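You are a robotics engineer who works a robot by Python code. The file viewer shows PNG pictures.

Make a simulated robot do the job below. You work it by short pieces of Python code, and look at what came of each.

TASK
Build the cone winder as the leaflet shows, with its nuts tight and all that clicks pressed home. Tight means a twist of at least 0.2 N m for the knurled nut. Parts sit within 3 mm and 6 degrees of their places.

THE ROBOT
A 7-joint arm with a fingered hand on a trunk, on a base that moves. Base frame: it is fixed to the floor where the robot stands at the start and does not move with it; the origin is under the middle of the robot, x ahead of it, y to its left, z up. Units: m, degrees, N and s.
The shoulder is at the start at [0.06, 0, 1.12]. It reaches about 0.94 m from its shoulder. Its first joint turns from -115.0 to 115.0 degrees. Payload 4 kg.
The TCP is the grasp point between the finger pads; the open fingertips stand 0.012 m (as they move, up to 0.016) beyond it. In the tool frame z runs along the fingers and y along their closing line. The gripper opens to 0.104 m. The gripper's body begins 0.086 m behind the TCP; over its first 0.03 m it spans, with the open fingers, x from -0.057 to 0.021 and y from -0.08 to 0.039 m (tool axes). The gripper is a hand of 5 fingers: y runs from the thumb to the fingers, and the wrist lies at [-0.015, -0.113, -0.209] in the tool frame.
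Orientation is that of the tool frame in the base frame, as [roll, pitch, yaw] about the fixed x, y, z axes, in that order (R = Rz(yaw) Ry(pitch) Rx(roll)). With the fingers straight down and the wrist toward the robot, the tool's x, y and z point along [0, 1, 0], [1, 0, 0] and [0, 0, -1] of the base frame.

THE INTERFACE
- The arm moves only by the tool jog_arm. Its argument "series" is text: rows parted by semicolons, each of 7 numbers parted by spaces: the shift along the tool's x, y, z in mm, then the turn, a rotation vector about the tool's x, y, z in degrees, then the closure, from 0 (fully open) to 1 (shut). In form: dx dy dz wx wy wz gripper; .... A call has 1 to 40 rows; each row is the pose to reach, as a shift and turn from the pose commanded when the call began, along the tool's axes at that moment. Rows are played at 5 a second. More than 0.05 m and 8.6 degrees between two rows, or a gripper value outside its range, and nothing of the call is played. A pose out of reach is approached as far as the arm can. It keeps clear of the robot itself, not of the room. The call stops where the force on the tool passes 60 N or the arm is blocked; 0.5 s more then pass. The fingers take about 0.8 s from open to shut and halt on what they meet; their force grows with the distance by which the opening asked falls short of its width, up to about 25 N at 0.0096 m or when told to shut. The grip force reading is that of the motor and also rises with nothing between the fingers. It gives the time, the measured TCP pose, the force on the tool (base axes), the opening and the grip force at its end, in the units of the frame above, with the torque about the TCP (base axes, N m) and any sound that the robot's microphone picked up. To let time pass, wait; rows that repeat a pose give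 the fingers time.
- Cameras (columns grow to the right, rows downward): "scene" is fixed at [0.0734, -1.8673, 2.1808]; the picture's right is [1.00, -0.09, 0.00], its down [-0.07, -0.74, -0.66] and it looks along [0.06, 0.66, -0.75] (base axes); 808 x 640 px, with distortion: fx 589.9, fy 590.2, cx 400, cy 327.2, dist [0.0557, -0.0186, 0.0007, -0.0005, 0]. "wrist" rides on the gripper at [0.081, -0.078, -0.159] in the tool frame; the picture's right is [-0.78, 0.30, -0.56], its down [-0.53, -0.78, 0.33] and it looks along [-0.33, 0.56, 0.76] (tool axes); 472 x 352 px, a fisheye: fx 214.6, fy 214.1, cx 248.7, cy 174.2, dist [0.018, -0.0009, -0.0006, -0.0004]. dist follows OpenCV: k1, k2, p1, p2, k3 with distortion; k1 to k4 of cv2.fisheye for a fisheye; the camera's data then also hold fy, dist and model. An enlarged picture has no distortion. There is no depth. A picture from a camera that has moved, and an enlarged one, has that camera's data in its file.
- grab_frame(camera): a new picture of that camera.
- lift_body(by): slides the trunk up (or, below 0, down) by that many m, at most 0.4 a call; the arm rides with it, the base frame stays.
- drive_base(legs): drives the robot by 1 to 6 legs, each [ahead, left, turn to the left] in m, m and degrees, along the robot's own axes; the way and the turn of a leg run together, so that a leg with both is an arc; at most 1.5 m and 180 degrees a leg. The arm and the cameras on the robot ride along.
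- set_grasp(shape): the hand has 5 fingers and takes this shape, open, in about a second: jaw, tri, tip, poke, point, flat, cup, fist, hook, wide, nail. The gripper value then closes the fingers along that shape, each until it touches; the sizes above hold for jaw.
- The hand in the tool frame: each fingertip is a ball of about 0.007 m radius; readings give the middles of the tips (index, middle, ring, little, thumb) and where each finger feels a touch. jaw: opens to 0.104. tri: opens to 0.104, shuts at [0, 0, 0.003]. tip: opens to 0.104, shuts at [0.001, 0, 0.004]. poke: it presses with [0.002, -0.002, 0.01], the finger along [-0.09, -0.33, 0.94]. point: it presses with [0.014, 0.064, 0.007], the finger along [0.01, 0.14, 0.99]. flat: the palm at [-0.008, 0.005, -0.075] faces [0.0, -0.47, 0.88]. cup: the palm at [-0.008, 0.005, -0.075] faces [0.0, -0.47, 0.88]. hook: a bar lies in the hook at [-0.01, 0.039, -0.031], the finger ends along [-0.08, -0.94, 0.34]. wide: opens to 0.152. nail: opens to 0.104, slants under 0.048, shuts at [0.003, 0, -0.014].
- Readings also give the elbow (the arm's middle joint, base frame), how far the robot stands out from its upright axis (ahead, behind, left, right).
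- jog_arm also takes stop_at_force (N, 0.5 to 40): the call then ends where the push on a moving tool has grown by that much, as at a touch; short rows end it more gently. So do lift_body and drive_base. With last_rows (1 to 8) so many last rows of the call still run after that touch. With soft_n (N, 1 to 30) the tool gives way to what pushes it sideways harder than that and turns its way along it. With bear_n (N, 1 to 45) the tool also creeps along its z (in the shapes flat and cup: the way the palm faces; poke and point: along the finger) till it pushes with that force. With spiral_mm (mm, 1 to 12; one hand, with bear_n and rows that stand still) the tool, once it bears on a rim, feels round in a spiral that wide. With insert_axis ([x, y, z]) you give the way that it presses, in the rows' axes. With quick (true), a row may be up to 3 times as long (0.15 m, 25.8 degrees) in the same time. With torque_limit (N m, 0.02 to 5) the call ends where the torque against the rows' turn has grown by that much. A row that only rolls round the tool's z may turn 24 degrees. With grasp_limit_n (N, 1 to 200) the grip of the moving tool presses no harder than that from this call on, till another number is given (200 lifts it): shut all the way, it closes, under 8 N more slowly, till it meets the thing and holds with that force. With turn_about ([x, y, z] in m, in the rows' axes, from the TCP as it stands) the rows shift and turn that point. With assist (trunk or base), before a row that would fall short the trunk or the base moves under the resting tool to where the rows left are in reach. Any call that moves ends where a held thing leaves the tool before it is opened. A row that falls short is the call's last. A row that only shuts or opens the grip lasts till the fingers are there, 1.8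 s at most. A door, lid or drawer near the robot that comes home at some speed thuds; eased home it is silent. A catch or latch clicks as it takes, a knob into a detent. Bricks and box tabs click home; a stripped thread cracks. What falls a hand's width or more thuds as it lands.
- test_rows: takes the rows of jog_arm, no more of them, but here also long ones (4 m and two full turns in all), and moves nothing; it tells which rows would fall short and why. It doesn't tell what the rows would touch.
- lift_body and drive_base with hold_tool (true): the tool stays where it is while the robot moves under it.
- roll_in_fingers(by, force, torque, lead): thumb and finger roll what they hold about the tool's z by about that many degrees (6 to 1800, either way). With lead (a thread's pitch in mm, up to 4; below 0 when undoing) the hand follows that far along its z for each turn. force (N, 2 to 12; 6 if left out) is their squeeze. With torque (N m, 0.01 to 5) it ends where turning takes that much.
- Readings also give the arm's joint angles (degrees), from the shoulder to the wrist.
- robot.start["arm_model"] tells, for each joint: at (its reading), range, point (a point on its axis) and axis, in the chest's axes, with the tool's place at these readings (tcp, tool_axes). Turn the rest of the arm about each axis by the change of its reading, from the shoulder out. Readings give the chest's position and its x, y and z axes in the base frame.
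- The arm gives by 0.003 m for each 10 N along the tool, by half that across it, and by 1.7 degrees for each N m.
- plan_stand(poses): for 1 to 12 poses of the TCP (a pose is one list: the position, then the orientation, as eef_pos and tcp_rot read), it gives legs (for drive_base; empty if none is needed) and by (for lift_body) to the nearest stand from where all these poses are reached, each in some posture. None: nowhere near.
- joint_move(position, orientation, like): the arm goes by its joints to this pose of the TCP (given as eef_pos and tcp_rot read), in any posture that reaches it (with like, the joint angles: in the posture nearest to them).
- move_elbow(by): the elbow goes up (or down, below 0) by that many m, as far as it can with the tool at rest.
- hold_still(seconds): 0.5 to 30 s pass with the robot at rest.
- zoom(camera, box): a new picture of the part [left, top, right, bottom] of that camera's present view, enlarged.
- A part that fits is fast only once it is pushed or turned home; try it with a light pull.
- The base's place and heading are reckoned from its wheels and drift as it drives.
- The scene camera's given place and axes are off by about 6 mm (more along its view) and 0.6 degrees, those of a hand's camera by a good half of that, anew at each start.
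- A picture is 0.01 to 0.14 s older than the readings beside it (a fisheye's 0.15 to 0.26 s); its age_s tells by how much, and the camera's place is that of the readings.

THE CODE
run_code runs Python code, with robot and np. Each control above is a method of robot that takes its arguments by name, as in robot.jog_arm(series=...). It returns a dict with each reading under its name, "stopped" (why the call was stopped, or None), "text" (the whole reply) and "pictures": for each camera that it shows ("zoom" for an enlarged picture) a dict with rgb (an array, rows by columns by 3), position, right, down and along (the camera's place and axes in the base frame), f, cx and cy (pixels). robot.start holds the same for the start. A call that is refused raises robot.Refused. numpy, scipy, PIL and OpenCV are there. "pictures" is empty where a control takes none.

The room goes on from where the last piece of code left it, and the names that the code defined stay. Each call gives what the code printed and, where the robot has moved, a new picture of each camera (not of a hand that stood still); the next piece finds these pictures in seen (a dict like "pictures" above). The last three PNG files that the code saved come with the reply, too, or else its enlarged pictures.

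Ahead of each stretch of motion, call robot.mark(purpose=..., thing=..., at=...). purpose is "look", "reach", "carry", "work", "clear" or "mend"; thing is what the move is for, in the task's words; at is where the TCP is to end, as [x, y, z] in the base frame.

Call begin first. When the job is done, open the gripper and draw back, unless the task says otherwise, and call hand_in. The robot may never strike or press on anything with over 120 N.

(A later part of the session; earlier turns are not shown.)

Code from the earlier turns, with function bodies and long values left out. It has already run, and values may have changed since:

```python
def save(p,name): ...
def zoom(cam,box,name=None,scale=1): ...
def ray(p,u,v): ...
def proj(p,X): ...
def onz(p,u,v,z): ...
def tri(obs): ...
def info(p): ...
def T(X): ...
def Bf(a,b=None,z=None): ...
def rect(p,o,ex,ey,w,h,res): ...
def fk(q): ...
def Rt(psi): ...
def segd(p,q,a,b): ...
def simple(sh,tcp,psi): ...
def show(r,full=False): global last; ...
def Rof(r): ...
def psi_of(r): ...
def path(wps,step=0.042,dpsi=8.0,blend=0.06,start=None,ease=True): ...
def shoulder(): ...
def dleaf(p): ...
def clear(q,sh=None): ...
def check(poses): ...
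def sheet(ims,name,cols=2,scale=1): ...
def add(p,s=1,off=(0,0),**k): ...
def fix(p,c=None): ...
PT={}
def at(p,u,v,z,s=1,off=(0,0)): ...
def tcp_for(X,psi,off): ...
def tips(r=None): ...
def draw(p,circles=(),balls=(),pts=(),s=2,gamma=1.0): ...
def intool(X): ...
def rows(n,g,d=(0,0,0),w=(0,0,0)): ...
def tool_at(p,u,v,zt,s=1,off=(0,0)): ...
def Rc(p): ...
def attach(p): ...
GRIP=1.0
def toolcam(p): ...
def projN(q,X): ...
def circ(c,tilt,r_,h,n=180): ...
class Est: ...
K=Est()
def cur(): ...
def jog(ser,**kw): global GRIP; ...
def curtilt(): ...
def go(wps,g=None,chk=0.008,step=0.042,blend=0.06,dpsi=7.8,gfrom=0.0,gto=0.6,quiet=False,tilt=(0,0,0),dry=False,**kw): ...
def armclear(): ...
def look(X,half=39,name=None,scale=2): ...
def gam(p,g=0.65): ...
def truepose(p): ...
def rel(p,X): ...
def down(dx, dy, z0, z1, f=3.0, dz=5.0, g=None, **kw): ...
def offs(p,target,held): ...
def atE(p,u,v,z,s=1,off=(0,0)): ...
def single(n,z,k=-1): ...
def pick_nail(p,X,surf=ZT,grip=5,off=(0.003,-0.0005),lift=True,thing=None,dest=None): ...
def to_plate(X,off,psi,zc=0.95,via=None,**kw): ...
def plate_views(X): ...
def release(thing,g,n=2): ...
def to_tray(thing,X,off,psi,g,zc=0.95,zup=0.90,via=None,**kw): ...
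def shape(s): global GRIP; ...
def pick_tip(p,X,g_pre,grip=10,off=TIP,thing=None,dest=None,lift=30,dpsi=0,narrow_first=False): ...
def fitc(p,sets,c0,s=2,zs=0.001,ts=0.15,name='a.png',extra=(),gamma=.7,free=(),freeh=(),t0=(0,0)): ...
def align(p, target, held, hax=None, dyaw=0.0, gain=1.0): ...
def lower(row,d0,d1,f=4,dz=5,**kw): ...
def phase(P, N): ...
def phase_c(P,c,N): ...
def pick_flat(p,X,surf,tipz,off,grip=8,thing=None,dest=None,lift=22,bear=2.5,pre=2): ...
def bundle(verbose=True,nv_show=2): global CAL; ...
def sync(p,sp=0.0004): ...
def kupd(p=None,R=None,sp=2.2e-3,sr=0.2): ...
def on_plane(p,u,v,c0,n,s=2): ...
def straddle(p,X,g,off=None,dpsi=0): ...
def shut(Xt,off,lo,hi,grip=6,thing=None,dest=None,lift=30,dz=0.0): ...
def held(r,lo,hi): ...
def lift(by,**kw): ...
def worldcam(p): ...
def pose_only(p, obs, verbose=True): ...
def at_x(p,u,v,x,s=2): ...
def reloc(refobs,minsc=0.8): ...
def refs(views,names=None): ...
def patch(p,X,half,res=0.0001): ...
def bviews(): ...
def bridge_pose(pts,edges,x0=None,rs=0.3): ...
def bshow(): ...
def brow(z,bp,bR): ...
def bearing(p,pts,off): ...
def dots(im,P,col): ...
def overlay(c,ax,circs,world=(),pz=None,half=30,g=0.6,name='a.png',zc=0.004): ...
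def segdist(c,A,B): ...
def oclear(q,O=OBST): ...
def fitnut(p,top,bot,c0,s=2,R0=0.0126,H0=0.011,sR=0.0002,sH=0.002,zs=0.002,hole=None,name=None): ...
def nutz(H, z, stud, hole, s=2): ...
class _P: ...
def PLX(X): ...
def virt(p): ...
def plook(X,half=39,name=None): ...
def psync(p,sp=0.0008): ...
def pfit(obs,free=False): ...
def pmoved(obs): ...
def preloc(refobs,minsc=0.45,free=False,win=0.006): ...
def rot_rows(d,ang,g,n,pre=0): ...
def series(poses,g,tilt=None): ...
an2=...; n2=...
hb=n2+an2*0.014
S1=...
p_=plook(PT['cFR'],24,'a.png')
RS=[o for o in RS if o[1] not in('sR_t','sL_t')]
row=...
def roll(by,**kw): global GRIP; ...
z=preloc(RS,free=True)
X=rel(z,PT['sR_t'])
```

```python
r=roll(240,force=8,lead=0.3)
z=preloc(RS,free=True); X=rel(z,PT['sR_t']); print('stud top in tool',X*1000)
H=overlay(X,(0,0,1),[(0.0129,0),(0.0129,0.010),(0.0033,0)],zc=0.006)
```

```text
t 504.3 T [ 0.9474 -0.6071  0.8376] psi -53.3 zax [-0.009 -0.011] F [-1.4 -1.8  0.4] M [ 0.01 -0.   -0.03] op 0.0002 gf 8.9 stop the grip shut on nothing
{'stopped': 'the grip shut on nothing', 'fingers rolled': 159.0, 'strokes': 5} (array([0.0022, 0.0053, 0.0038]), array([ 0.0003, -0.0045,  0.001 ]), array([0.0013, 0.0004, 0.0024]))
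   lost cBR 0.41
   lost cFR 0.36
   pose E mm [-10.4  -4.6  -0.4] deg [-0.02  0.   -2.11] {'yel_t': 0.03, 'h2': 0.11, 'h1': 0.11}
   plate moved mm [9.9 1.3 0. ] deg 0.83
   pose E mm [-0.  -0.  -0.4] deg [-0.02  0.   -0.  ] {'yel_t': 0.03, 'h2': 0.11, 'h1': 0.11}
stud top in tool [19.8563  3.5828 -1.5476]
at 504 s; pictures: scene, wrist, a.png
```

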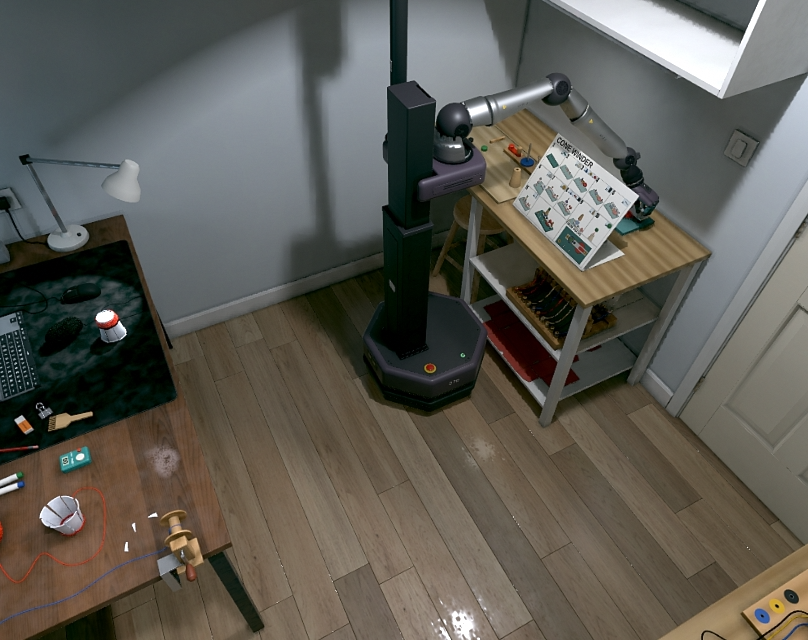

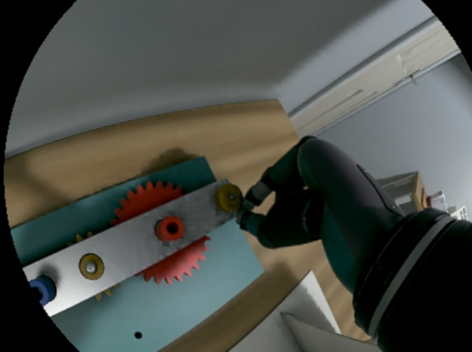

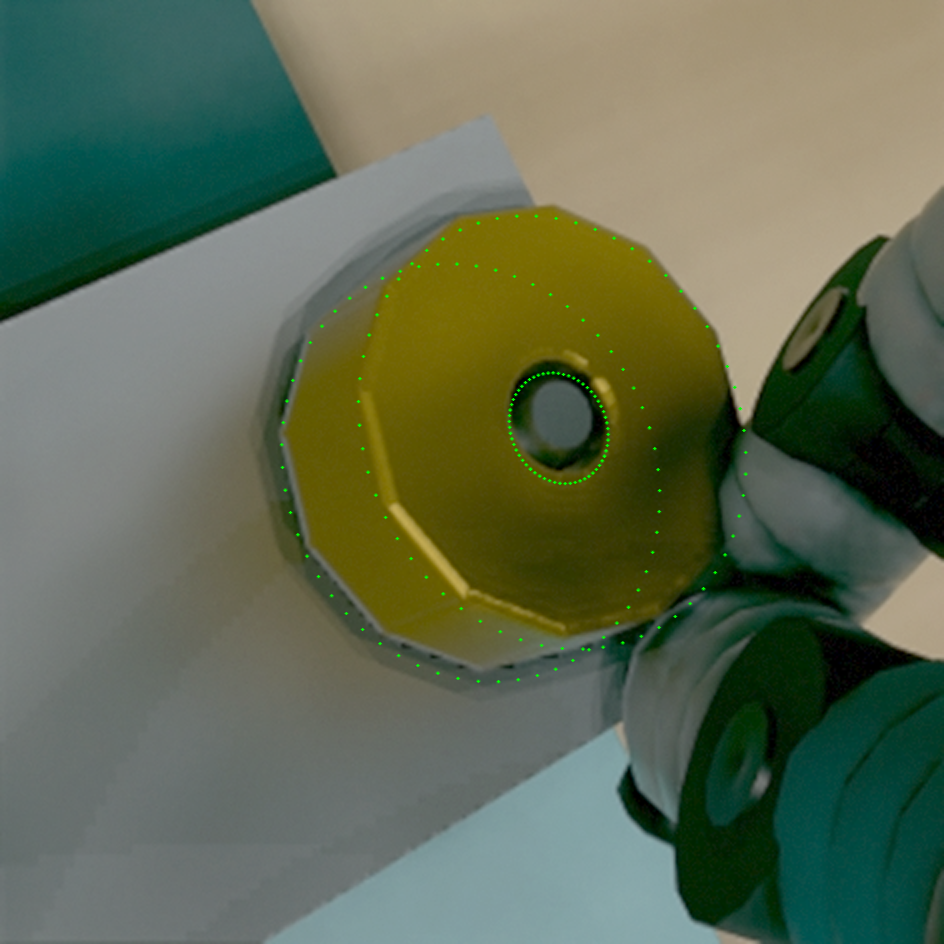

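```python
z=preloc(RS,free=True,win=0.008); X=rel(z,PT['sR_t']); print('stud top in tool',X*1000)
n_,a_=fitnut(H,{0:(552,206),1:(646,244),2:(717,329),6:(566,633),7:(467,594),8:(392,506),9:(365,392),10:(387,283),11:(457,215)},{9:(282,432),8:(307,545),7:(382,632),6:(482,668),10:(307,325)},X,hole=(558,416),R0=0.01286,sR=0.00005,H0=0.010,sH=0.0002,zs=0.001)
print(armclear(),cur(),curtilt())
```

```text
pose E mm [-0.5  0.  -0.7] deg [-0.04  0.02 -0.13] {'cBR': 0.03, 'yel_t': 0.16, 'h2': 0.1, 'h1': 0.12, 'cFR': 0.1}
   plate moved mm [10.   1.3  0. ] deg 0.97
   pose E mm [-0.  -0.  -0.7] deg [-0.04  0.02 -0.  ] {'cBR': 0.03, 'yel_t': 0.16, 'h2': 0.1, 'h1': 0.12, 'cFR': 0.1}
stud top in tool [20.2102  3.8409 -1.8645]
nut top mm [20.42  4.   -2.32] axis [ 0.021 -0.009  1.   ] R,H [12.88  9.94] phase 4.8 rms 0.87
0.028798438850349016 [  0.9485  -0.6067   0.8367 -53.4589] [-0.2578 -0.8553  0.0019]
at 504 s; pictures: 804_zoom.png, 805_zoom.png, 806_zoom.png
```

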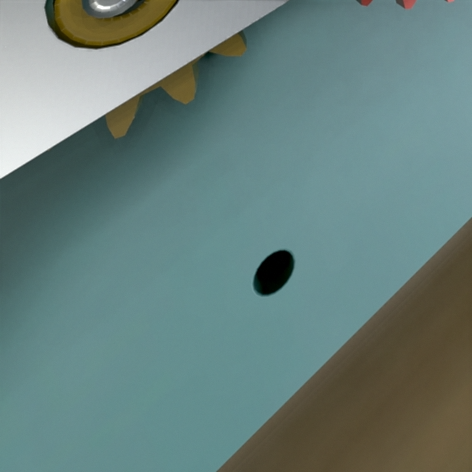

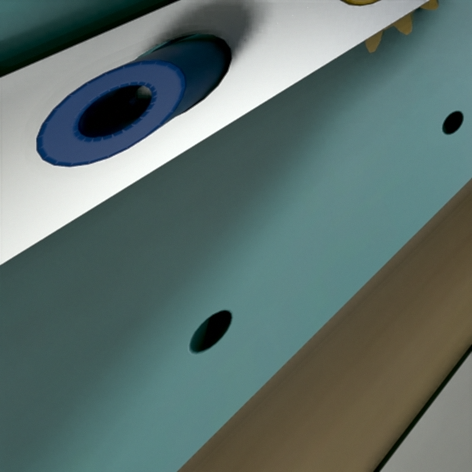

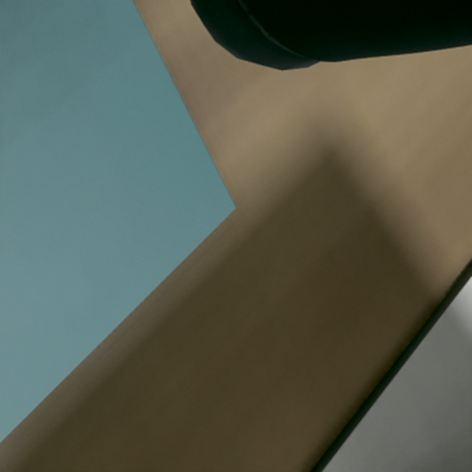

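```python
robot.mark(purpose='mend',thing='knurled nut',at=Bf(PLX(PT['sR_t'])).tolist())
r=jog('-2 1 -2.5 0 0 0 0.85; -2 3.5 -2.5 0 0 0 0.58; -1 4.3 -2.5 0 0.2 -1 0.58; 7 4.3 -2.5 0.1 0.5 -3 0.58; 16 4.3 -2.3 0.2 0.8 -5 0.58; 20.3 4.3 -2 0.25 0.85 -6 0.58')
z=preloc(RS,free=True); X=rel(z,PT['sR_t']); print('stud top in tool',X*1000,tips(),r.get('touch'),armclear())
H=overlay(X,(0,0,1),[(0.0129,0),(0.0129,0.010),(0.0033,0)],zc=0.006)
```

```text
t 505.9 T [ 0.9683 -0.5993  0.8404] psi -47.5 zax [-0.005  0.008] F [0.1 0.2 0.6] M [-0.03 -0.03  0.  ] op 0.0434 gf 0.1 stop None
   est [  0.9675  -0.5982   0.8386 -47.4664] innov mm [ 0.9 -1.3  2. ]
   pose E mm [-3.1 -1.1 -1.1] deg [-0.05  0.04 -0.63] {'cBR': 0.07, 'yel_t': 0.25, 'h2': 0.08, 'h1': 0.19, 'cFR': 0.25}
   plate moved mm [11.7  2.2  0. ] deg 1.60
   pose E mm [-0.  -0.  -1.1] deg [-0.05  0.04 -0.  ] {'cBR': 0.07, 'yel_t': 0.25, 'h2': 0.08, 'h1': 0.19, 'cFR': 0.25}
stud top in tool [ 1.1758 -0.5529  0.7822] (array([-0.0005,  0.0284,  0.0043]), array([ 0.0001, -0.0296,  0.0033]), array([-0.0002, -0.0006,  0.0038])) None 0.03666339440870626
at 506 s; pictures: scene, wrist, a.png
```

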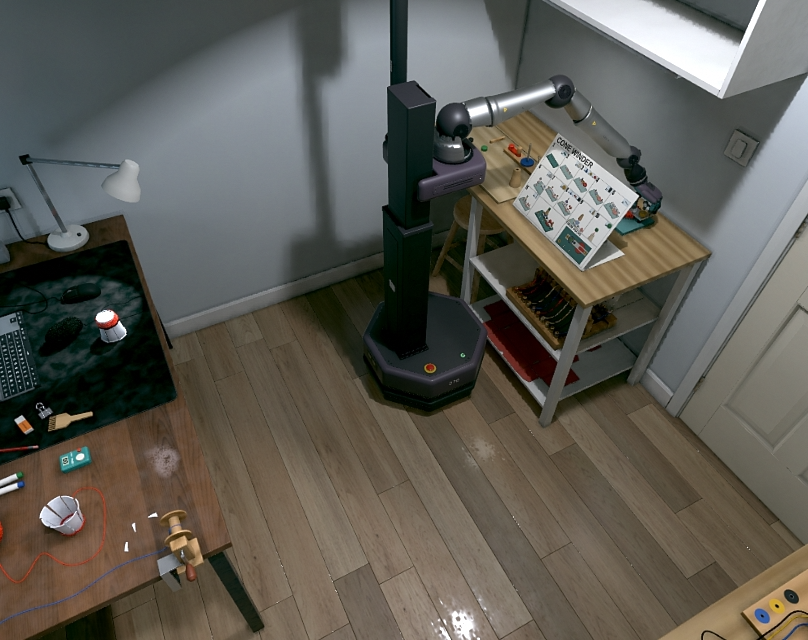

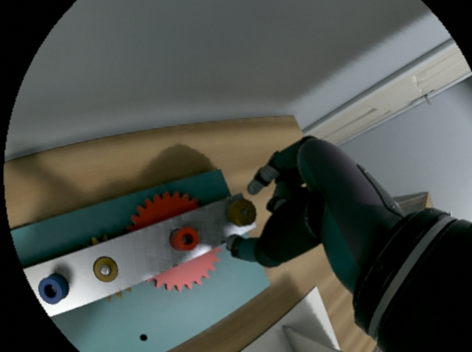

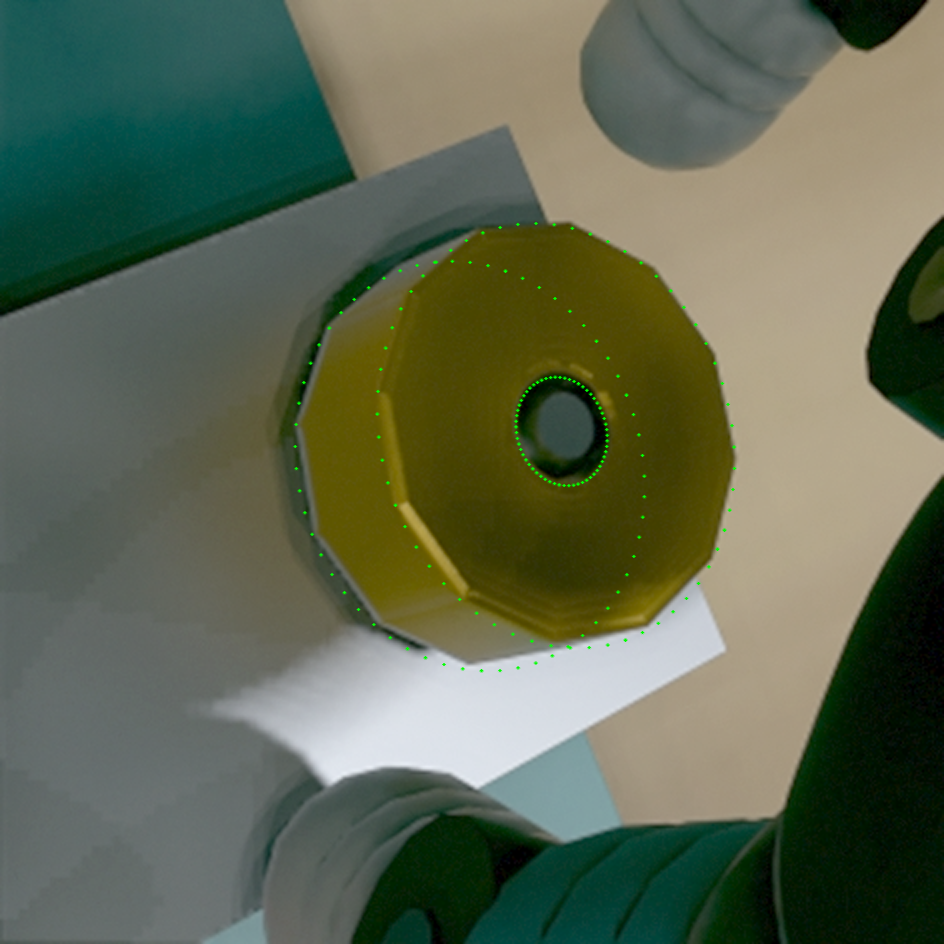

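```python
n_,a_=fitnut(H,{0:(570,222),1:(655,266),2:(716,354),3:(736,460),4:(712,560),5:(649,625),6:(560,639),7:(468,596),8:(403,506),9:(384,396),10:(411,292),11:(479,228)},{9:(297,425),8:(317,535),7:(380,622),6:(471,664),10:(327,323)},X,hole=(562,427),R0=0.01286,sR=0.00005,H0=0.010,sH=0.0002,zs=0.001)
tw='; '.join('0 0 0 0 0 %.1f 1'%a for a in np.arange(2,43,2.0))
print(robot.test_rows(series=tw)['text'][:200])
robot.mark(purpose='work',thing='knurled nut',at=Bf(cur()[:3]).tolist())
r=jog('1.3 0.1 1.0 0 0 0 0.62; '+rows(2,1.0,(1.3,0.1,1.0)),grasp_limit_n=200); print(tips(),r.get('touch'),r.get('mean force'))
if held(r,0.017,0.03) and np.linalg.norm(r['contact_force'])<6:
    r=jog(tw,torque_limit=0.3); print(tips(),r.get('touch'),r.get('sound'),r['torque'])
z=preloc(RS,free=True,win=0.008); X=rel(z,PT['sR_t']); print('stud top in tool',X*1000)
H=overlay(X,(0,0,1),[],zc=0.006)
```

```text
nut top mm [ 1.29 -0.4   0.35] axis [ 0.011 -0.002  1.   ] R,H [12.87  9.98] phase 10.3 rms 0.81
every row is in reach
fingertips at the last pose, as now bent (base frame): [[1.13, -0.229, 0.836], [1.11, -0.202, 0.887], [1.093, -0.205, 0.895], [1.082, -0.209, 0.902], [1.108, -0.174, 0.837]]
t 507.9 T [ 0.969  -0.597   0.8393] psi -47.3 zax [-0.003  0.006] F [1.5 0.9 0.4] M [-0.01 -0.04 -0.03] op 0.0216 gf 11.2 stop None
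   est [  0.9705  -0.5969   0.8382 -47.4855] innov mm [-1.7 -0.1  1.3]
(array([0.0014, 0.0159, 0.0044]), array([ 0.0008, -0.0169,  0.0031]), array([ 0.0011, -0.0005,  0.0037])) [[-0.0015, 0.0125, 0.0041], None, None, None, [-0.0012, -0.0118, 0.0029]] [0.39, 0.64, -0.04]
t 512.7 T [ 0.9694 -0.5982  0.8401] psi -89.4 zax [-0.002  0.002] F [ 4.  -1.8  0.6] M [-0.03 -0.01  0.05] op 0.0042 gf 24.8 stop None
   est [  0.9704  -0.5971   0.8384 -89.4002] innov mm [-1.1 -1.3  1.9]
(array([0.0021, 0.0062, 0.0033]), array([ 0.0062,  0.0043, -0.0013]), array([0.0042, 0.0052, 0.001 ])) None None [-0.02, -0.02, 0.05]
   lost h1 0.0
   lost cFR 0.16
   pose E mm [ 6.7 -0.4  1. ] deg [-0.02 -0.01 -0.3 ] {'cBR': 0.04, 'yel_t': 4.61, 'h2': 0.13}
   plate moved mm [4.3 2.3 0. ] deg 1.90
   pose E mm [0. 0. 1.] deg [-0.02 -0.01 -0.  ] {'cBR': 0.04, 'yel_t': 4.61, 'h2': 0.13}
stud top in tool [-7.6528 -2.9466  1.2929]
at 513 s; pictures: scene, wrist, a.png
```

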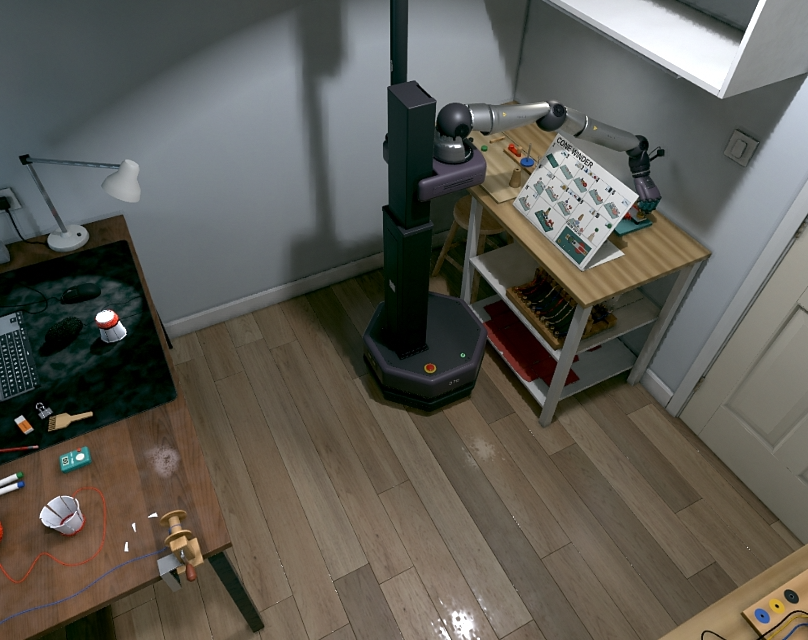

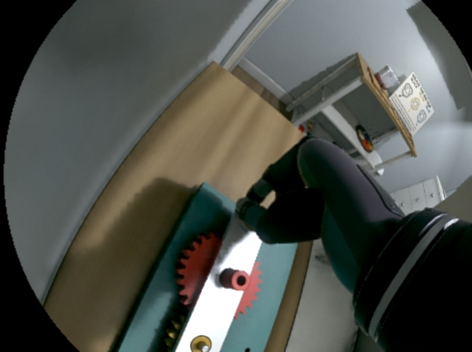

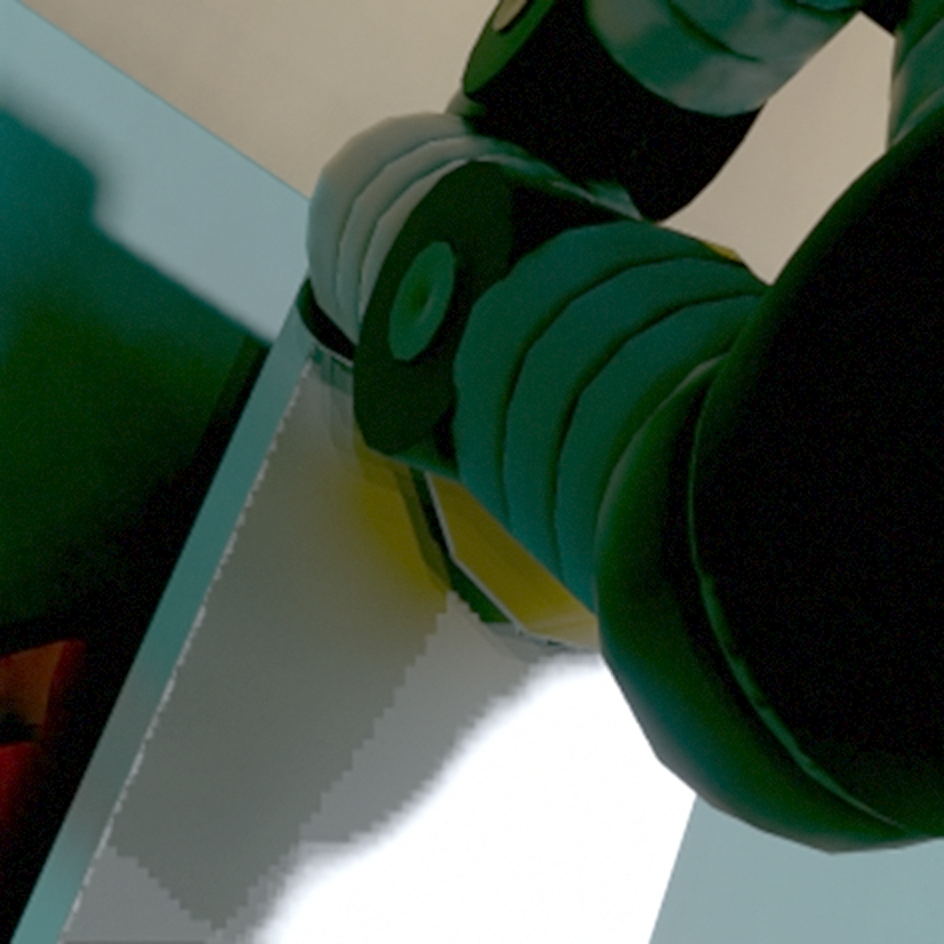

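```python
print('armclear',armclear(),T(last['elbow']),last['joint angles'],shoulder())
W2=[look(PLX(PT['cBR']),30),look(PLX(PT['yel_t']),30),look(PLX(PT['red_t']+[0,0,0.011]),30),look(PLX(PT['h2']),30)]
sheet([gam(p,.7) for p in W2],'a.png')
zoom('scene',[500,80,700,280],'b.png',1.3)
```

```text
armclear 0.0341780626781212 [ 0.6511 -0.3545  1.1762] [6.5, 97.0, -47.7, 21.4, 11.9, 59.0, 84.0] [ 0.3077 -0.3149  1.2187]
at 513 s; pictures: a.png, b.png
```

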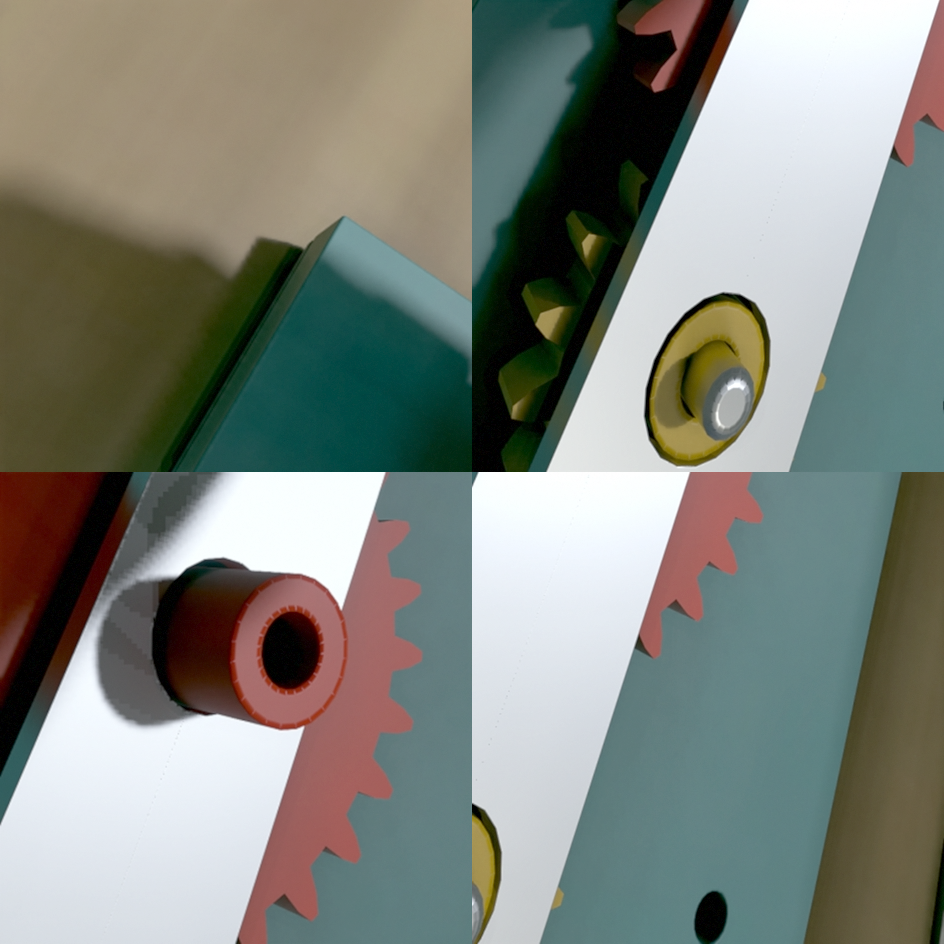

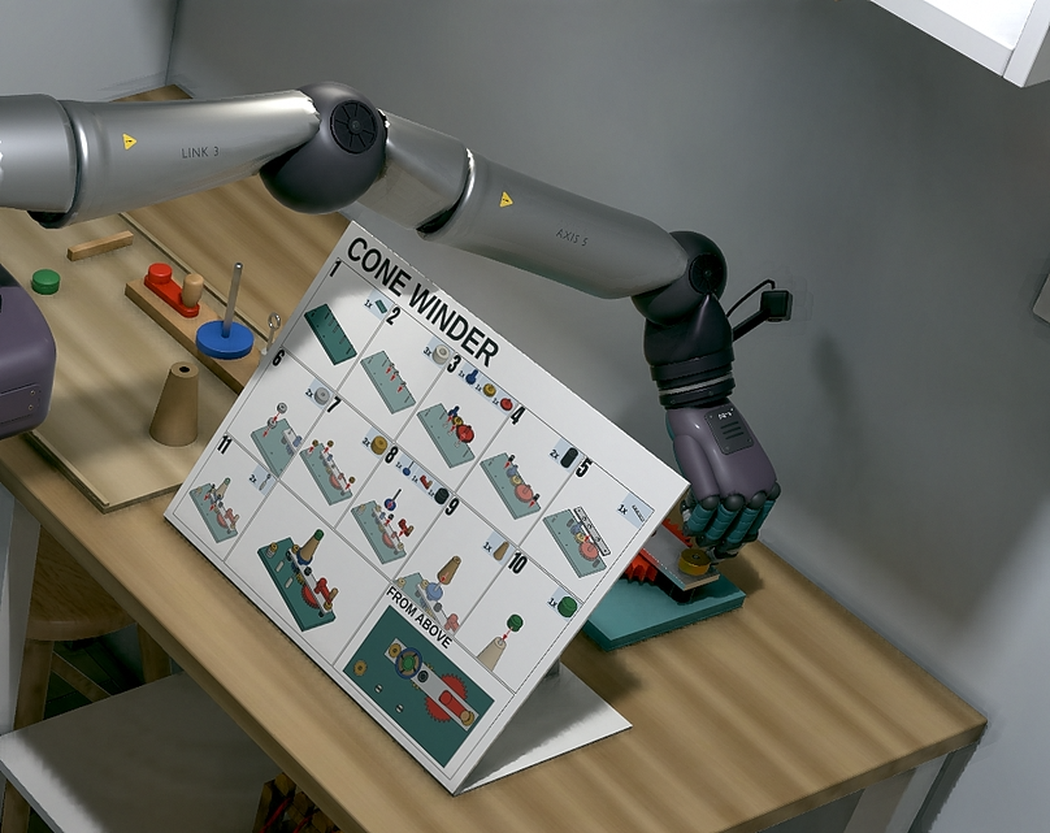

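```python
p_=[p for p in S1 if p is S1[7]][0]; 
zz=[o for o in RS if o[1]=='cBR'][0][0]
S1v=dict(S1[7]); 
# red hub top, from the earlier view at this stud
real=S1[7]['real']; base=RS[0][0]
t0,R0=truepose(base); o,d=ray(toolcam(real),753-472,693-472); o=T(t0+R0@o); d=T(R0@d); PT['redhub']=o+d*(0.8443-o[2])/d[2]; print(PT['redhub'])
z=pmoved([(W2[0],'cBR',343,216),(W2[1],'yel_t',732-472,403),(W2[2],'redhub',291,650-472),(W2[3],'h2',711-472,916-472)]); RW2=z['obs']
X=rel(z,PT['sR_t']); print('stud top in tool',X*1000, cur(), tips())
```

```text
[ 0.9547 -0.5369  0.8443]
   pose E mm [ 7.8  5.9 -0.2] deg [-0.03  0.02  3.82] {'cBR': 0.06, 'yel_t': 0.09, 'redhub': 0.12, 'h2': 0.18}
   plate moved mm [ 5.1 -1.5  0. ] deg -1.92
   pose E mm [ 0.   0.  -0.2] deg [-0.03  0.02  0.  ] {'cBR': 0.06, 'yel_t': 0.1, 'redhub': 0.12, 'h2': 0.18}
stud top in tool [-15.4674   2.0972   0.0904] [  0.9711  -0.5992   0.8383 -89.3257] (array([0.0021, 0.0062, 0.0033]), array([ 0.0062,  0.0043, -0.0013]), array([0.0042, 0.0052, 0.001 ]))
at 513 s; pictures: none, as the robot has not moved
```

```python
robot.mark(purpose='mend',thing='knurled nut',at=Bf(PLX(PT['sR_t'])).tolist())
c=cur(); q=tcp_for(PLX(PT['sR_t'])+[0,0,0.021],-47,(0,0,0))
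r=go([(c[0]+0.002,c[1],c[2]+0.017,c[3]+6),q],g=0.6,chk=0.0,blend=0.008,gfrom=0.1,gto=0.8)
r=shape('tri')
z=preloc(RS,free=True,win=0.008); X=rel(z,PT['sR_t']); print('stud top in tool',X*1000)
H=overlay(X,(0,0,1),[(0.0129,0),(0.0129,0.010),(0.0033,0)],zc=0.006)
```

```text
rows 8 min leaf/back/left/cup/reach [0.042 0.004 0.741 0.118 0.014] [7 0 0 7 0]
t 515.1 T [ 0.9515 -0.6011  0.8595] psi -47.4 zax [-0.003  0.006] F [ 0.2  0.2 -0.5] M [ 0.01  0.02 -0.03] op 0.0415 gf 0.1 stop None
   est [  0.9551  -0.6014   0.8593 -47.0534] innov mm [-4.2  0.3  0.2]
   q [8.8, 77.7, -24.9, 57.2, 7.6, 16.1, 32.8] elbow [ 0.6407 -0.368   1.295 ] ideal [ 0.6239 -0.4363  1.3022] armclear 0.043
t 516.0 T [ 0.9514 -0.6011  0.8595] psi -47.4 zax [-0.002  0.008] F [-0.3  0.6  0.2] M [0.03 0.01 0.01] op 0.1004 gf 0.0 stop None
[[0.0082, 0.0582, 0.0035], [-0.0089, 0.0521, 0.0051], [-0.0249, -0.0076, -0.0538], [-0.0356, -0.0081, -0.0613], [-0.0003, -0.0597, 0.0022]]
   pose E mm [ 1.  -0.4 -1.6] deg [ 0.01  0.02 -0.36] {'cBR': 0.08, 'yel_t': 0.18, 'h2': 0.11, 'h1': 0.13, 'cFR': 0.14}
   plate moved mm [ 3.3 -1.2  0. ] deg -1.57
   pose E mm [-0.  -0.  -1.6] deg [ 0.01  0.02 -0.  ] {'cBR': 0.08, 'yel_t': 0.18, 'h2': 0.11, 'h1': 0.13, 'cFR': 0.14}
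stud top in tool [ 0.2547  1.042  20.7478]
at 516 s; pictures: scene, wrist, a.png
```

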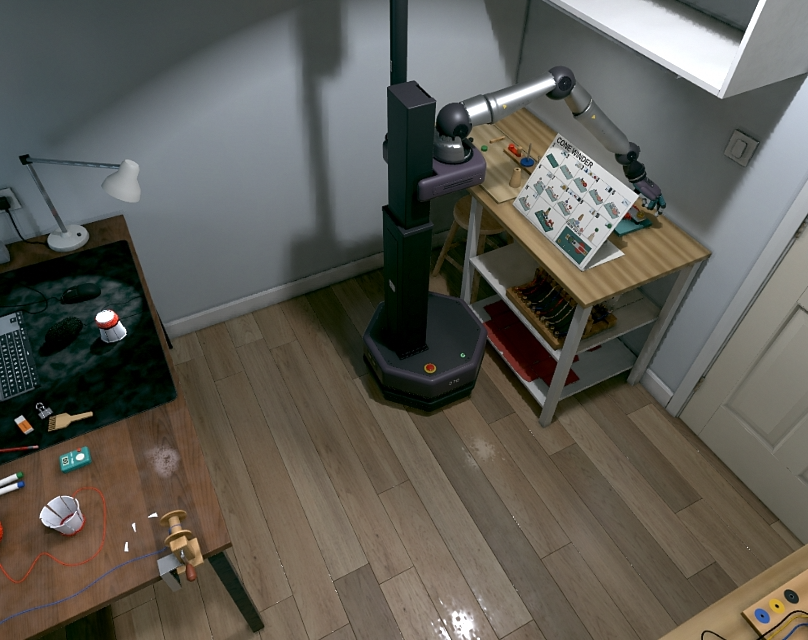

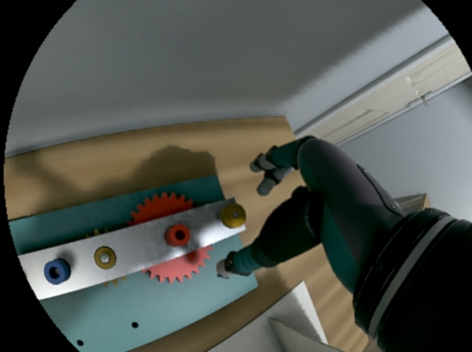

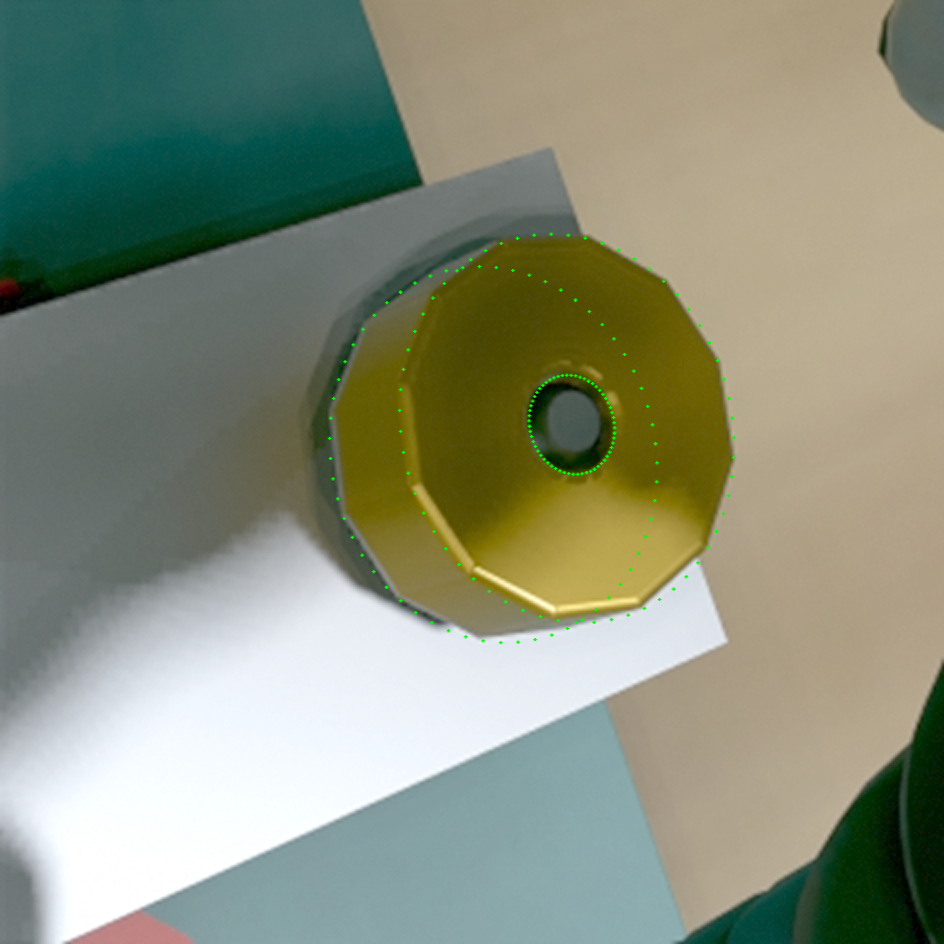

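```python
n_,a_=fitnut(H,{0:(586,236),1:(664,278),2:(718,362),3:(734,459),4:(706,552),5:(643,606),6:(557,615),7:(472,571),8:(414,486),9:(403,386),10:(432,293),11:(500,238)},{9:(331,413),8:(343,513),7:(400,596),6:(484,638),10:(362,322)},X,hole=(572,424),R0=0.01286,sR=0.00005,H0=0.010,sH=0.0002,zs=0.001)
r=jog('; '.join('0.3 0.2 %.1f 0 0 0 0.6'%d for d in (3,7,13,18,20,20.5)))
z=preloc(RS,free=True); X=rel(z,PT['sR_t']); print('stud top in tool',X*1000,r['fingertips'],r.get('touch'))
H=overlay(X,(0,0,1),[(0.0129,0),(0.0129,0.010),(0.0033,0)],zc=0.006)
```

```text
nut top mm [ 0.52  1.04 20.32] axis [-0.003 -0.013  1.   ] R,H [12.88  9.87] phase 13.0 rms 0.86
t 517.8 T [ 0.9526 -0.6001  0.8402] psi -47.4 zax [-0.002  0.008] F [-0.2 -0.7 -0.2] M [-0.   -0.01  0.02] op 0.0409 gf 0.1 stop None
   est [  0.954   -0.6003   0.8387 -47.3059] innov mm [-1.6  0.3  1.7]
   pose E mm [-0.3 -1.3 -1.2] deg [-0.03  0.03  0.09] {'cBR': 0.04, 'yel_t': 0.19, 'h2': 0.12, 'h1': 0.11, 'cFR': 0.11}
   plate moved mm [3.9 0.1 0. ] deg -1.65
   pose E mm [-0.  -0.  -1.2] deg [-0.03  0.03  0.  ] {'cBR': 0.04, 'yel_t': 0.19, 'h2': 0.12, 'h1': 0.11, 'cFR': 0.11}
stud top in tool [ 0.382   1.3678 -0.5231] [[0.0092, 0.0274, 0.0044], [-0.0095, 0.0277, 0.004], [-0.0249, -0.0076, -0.0538], [-0.0356, -0.0081, -0.0613], [0.0004, -0.0283, 0.0033]] None
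at 518 s; pictures: scene, wrist, a.png
```

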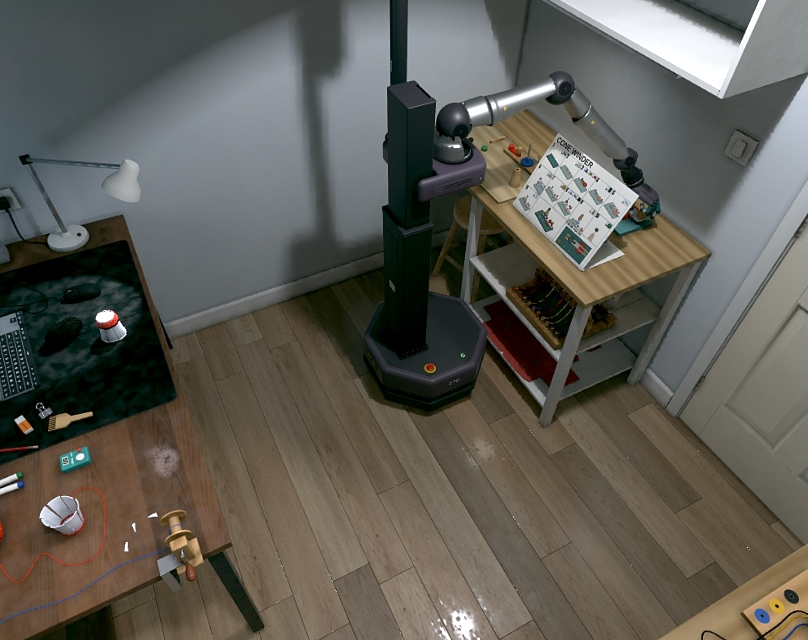

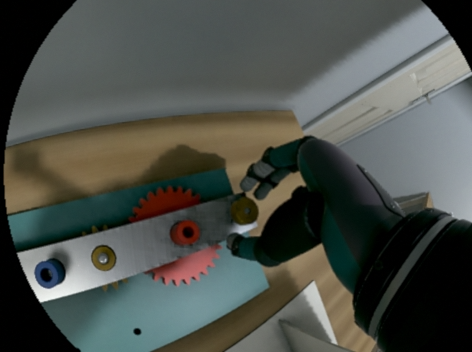

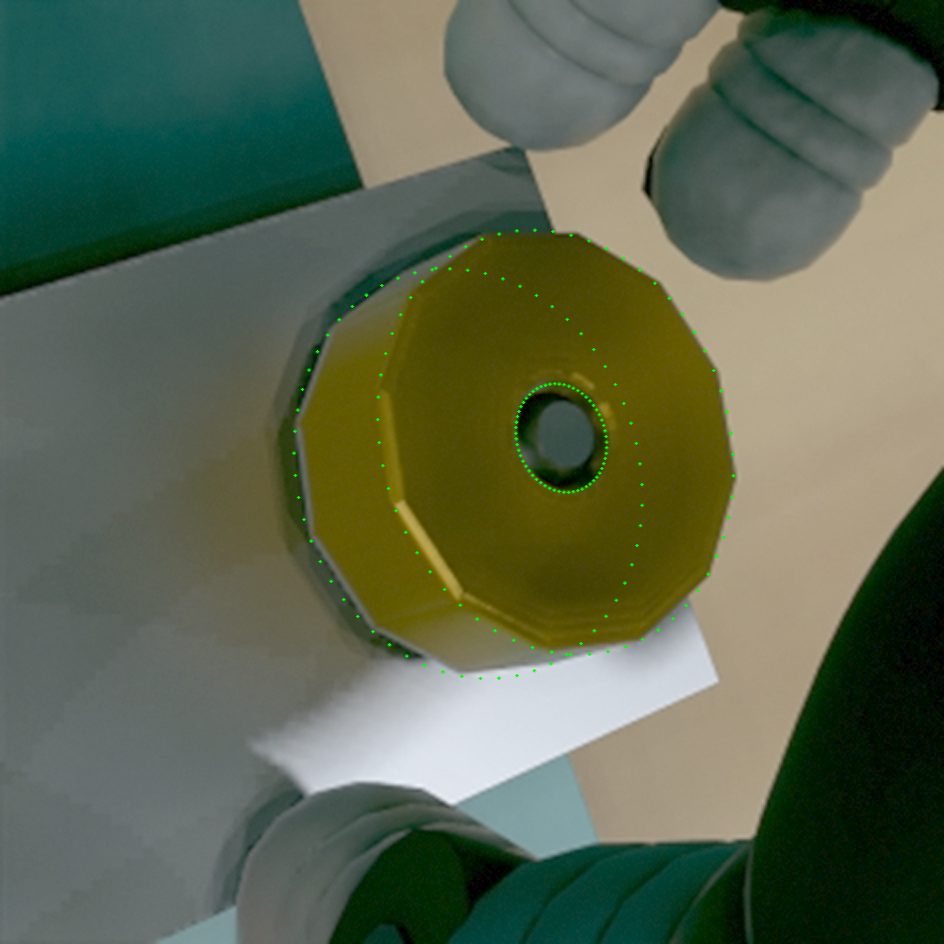

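```python
robot.mark(purpose='work',thing='knurled nut',at=Bf(cur()[:3]).tolist())
r=jog(rows(3,1.0)); print(r['fingertips'],r.get('touch'),r.get('mean force'))
if r['gripper_force']>20 and sum(t is not None for t in r['touch'])>=3:
    r=jog('; '.join('0 0 0 0 0 %.1f 1'%a for a in np.arange(2,31,2.0)),torque_limit=0.3,turn_about=[0.0003,0.001,0]); print(r['fingertips'],r.get('touch'),r.get('sound'),r['torque'])
H=overlay(X,(0,0,1),[],zc=0.006)
```

```text
t 520.1 T [ 0.9541 -0.5999  0.8397] psi -47.4 zax [-0.001  0.006] F [ 1.9  0.3 -0.5] M [-0.06 -0.02 -0.03] op 0.0174 gf 25.4 stop None
   est [  0.9539  -0.5991   0.838  -47.4057] innov mm [ 0.3 -0.9  2. ]
[[0.0091, 0.0161, 0.0044], [-0.0087, 0.0162, 0.0037], [-0.0245, -0.0056, -0.0639], [-0.0362, -0.007, -0.0679], [0.0014, -0.015, 0.0026]] [[0.007, 0.0122, 0.0037], [-0.0075, 0.012, 0.0044], None, None, [-0.0001, -0.0112, 0.0019]] [0.85, 0.26, 0.07]
t 523.5 T [ 0.9529 -0.5989  0.8387] psi -76.4 zax [0.003 0.003] F [1.3 1.2 0.2] M [-0.02 -0.    0.18] op 0.0149 gf 24.9 stop None
   est [  0.9531  -0.599    0.8385 -76.4   ] innov mm [-1.   0.2  0.7]
[[0.0107, 0.0142, 0.0029], [-0.0102, 0.0162, 0.0043], [-0.0248, -0.0039, -0.0662], [-0.0369, -0.0061, -0.07], [-0.0023, -0.0135, 0.0023]] [[0.0087, 0.0112, 0.0028], [-0.007, 0.0127, 0.0042], None, None, [-0.0022, -0.0091, 0.0024]] None [-0.02, -0.01, 0.18]
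at 524 s; pictures: scene, wrist, a.png
```

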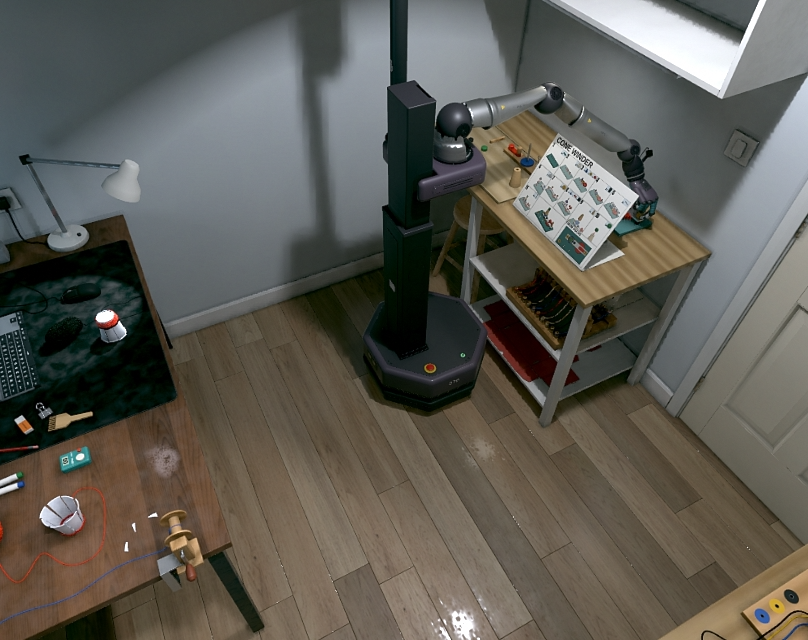

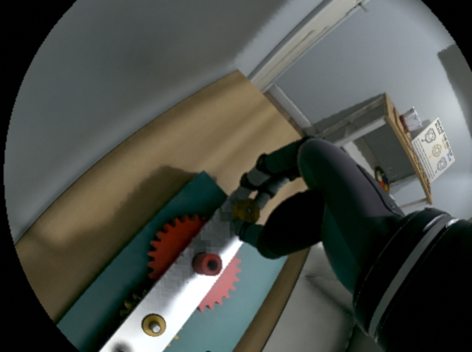

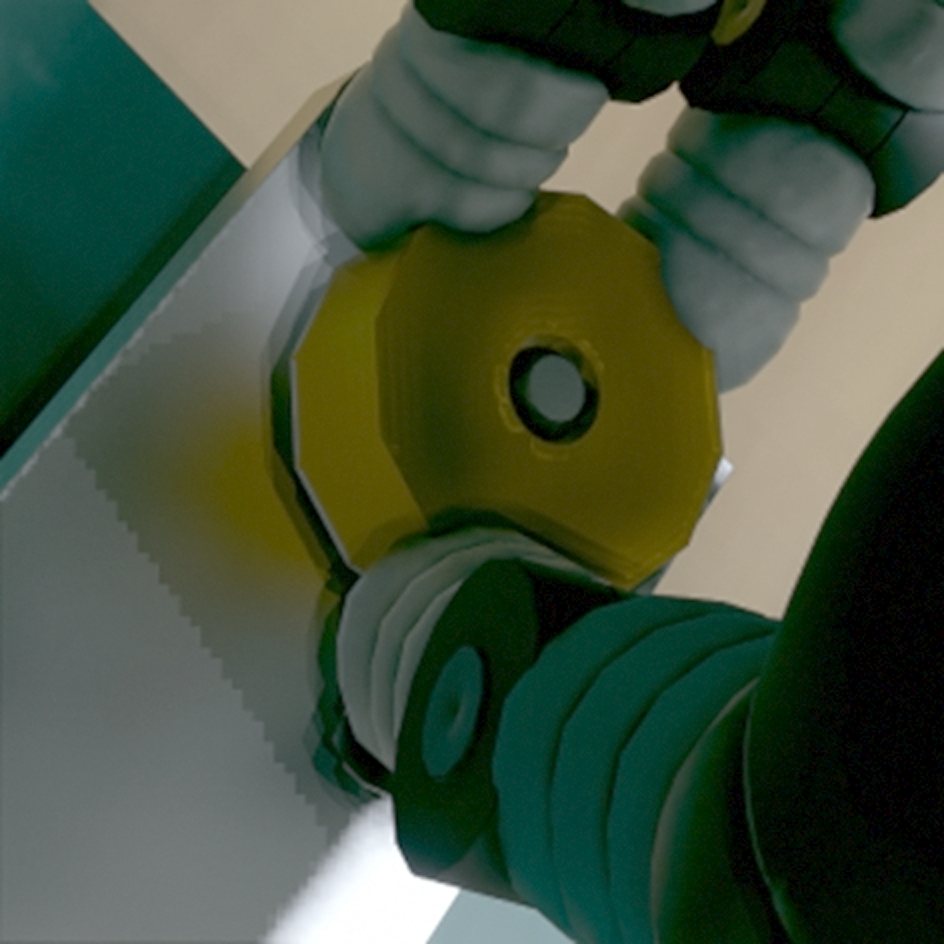

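```python
z=preloc(RW2,free=True); X=rel(z,PT['sR_t']); print('stud top in tool',X*1000)
n_,a_=fitnut(H,{0:(583,195),2:(712,350),3:(722,456),4:(692,540),5:(630,590),8:(385,442),9:(376,325),10:(405,238)},{9:(292,355),8:(296,464),7:(352,566),10:(336,270)},X,hole=(554,393),R0=0.01286,sR=0.00005,H0=0.010,sH=0.0002,zs=0.001)
print(armclear())
```

```text
pose E mm [-0.6  1.9 -1.3] deg [-0.06 -0.    0.66] {'cBR': 0.13, 'yel_t': 0.06, 'redhub': 0.25, 'h2': 0.11}
   plate moved mm [ 5.9 -1.6  0. ] deg -2.31
   pose E mm [ 0.   0.  -1.3] deg [-0.06 -0.    0.  ] {'cBR': 0.13, 'yel_t': 0.06, 'redhub': 0.25, 'h2': 0.11}
stud top in tool [-0.8405  2.1331 -0.664 ]
nut top mm [-1.03  2.14 -0.76] axis [0.003 0.006 1.   ] R,H [12.87  9.94] phase 18.4 rms 2.39
0.0395229873260523
at 524 s; pictures: 858_zoom.png, 859_zoom.png, 860_zoom.png
```

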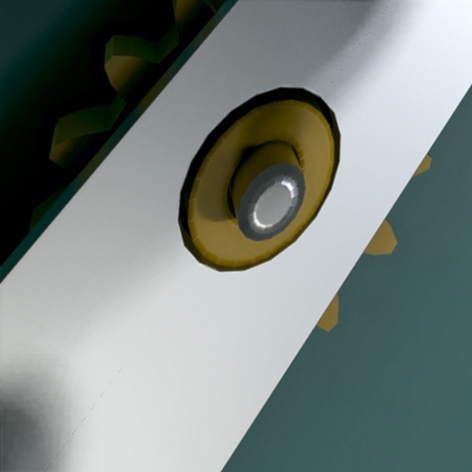

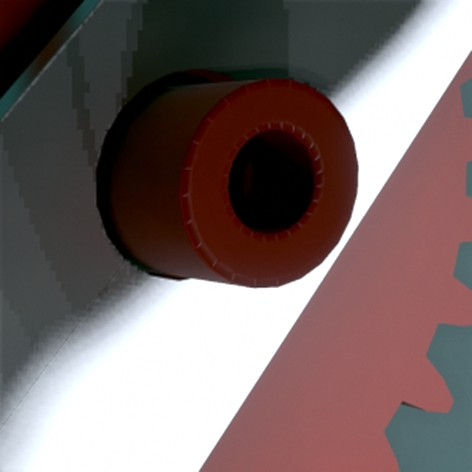

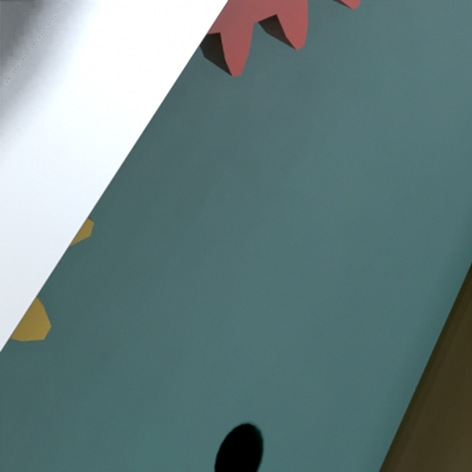

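```python
r=jog('; '.join('0 0 0 0 0 %.1f 1'%a for a in (2,4,6,8,10)),torque_limit=0.15,turn_about=[-0.001,0.002,0]); print(r['fingertips'],r.get('touch'),r.get('sound'),r['torque'])
H=overlay(np.array([0.0004,0.0014,-0.0005]),(0,0,1),[],zc=0.006)
```

```text
t 525.0 T [ 0.9553 -0.5988  0.8393] psi -86.8 zax [0.002 0.004] F [ 2.6  0.7 -0.1] M [-0.04  0.01  0.19] op 0.0152 gf 25.1 stop None
   est [  0.9554  -0.5989   0.8389 -86.7995] innov mm [-0.6  0.6  1.7]
[[0.0101, 0.0141, 0.003], [-0.0102, 0.0162, 0.0043], [-0.0248, -0.0039, -0.0662], [-0.0369, -0.0061, -0.07], [-0.0003, -0.0147, 0.0021]] [[0.0077, 0.0108, 0.0025], [-0.0067, 0.0133, 0.0036], None, None, [-0.0004, -0.0104, 0.0019]] None [-0.04, -0.01, 0.19]
at 525 s; pictures: scene, wrist, a.png
```

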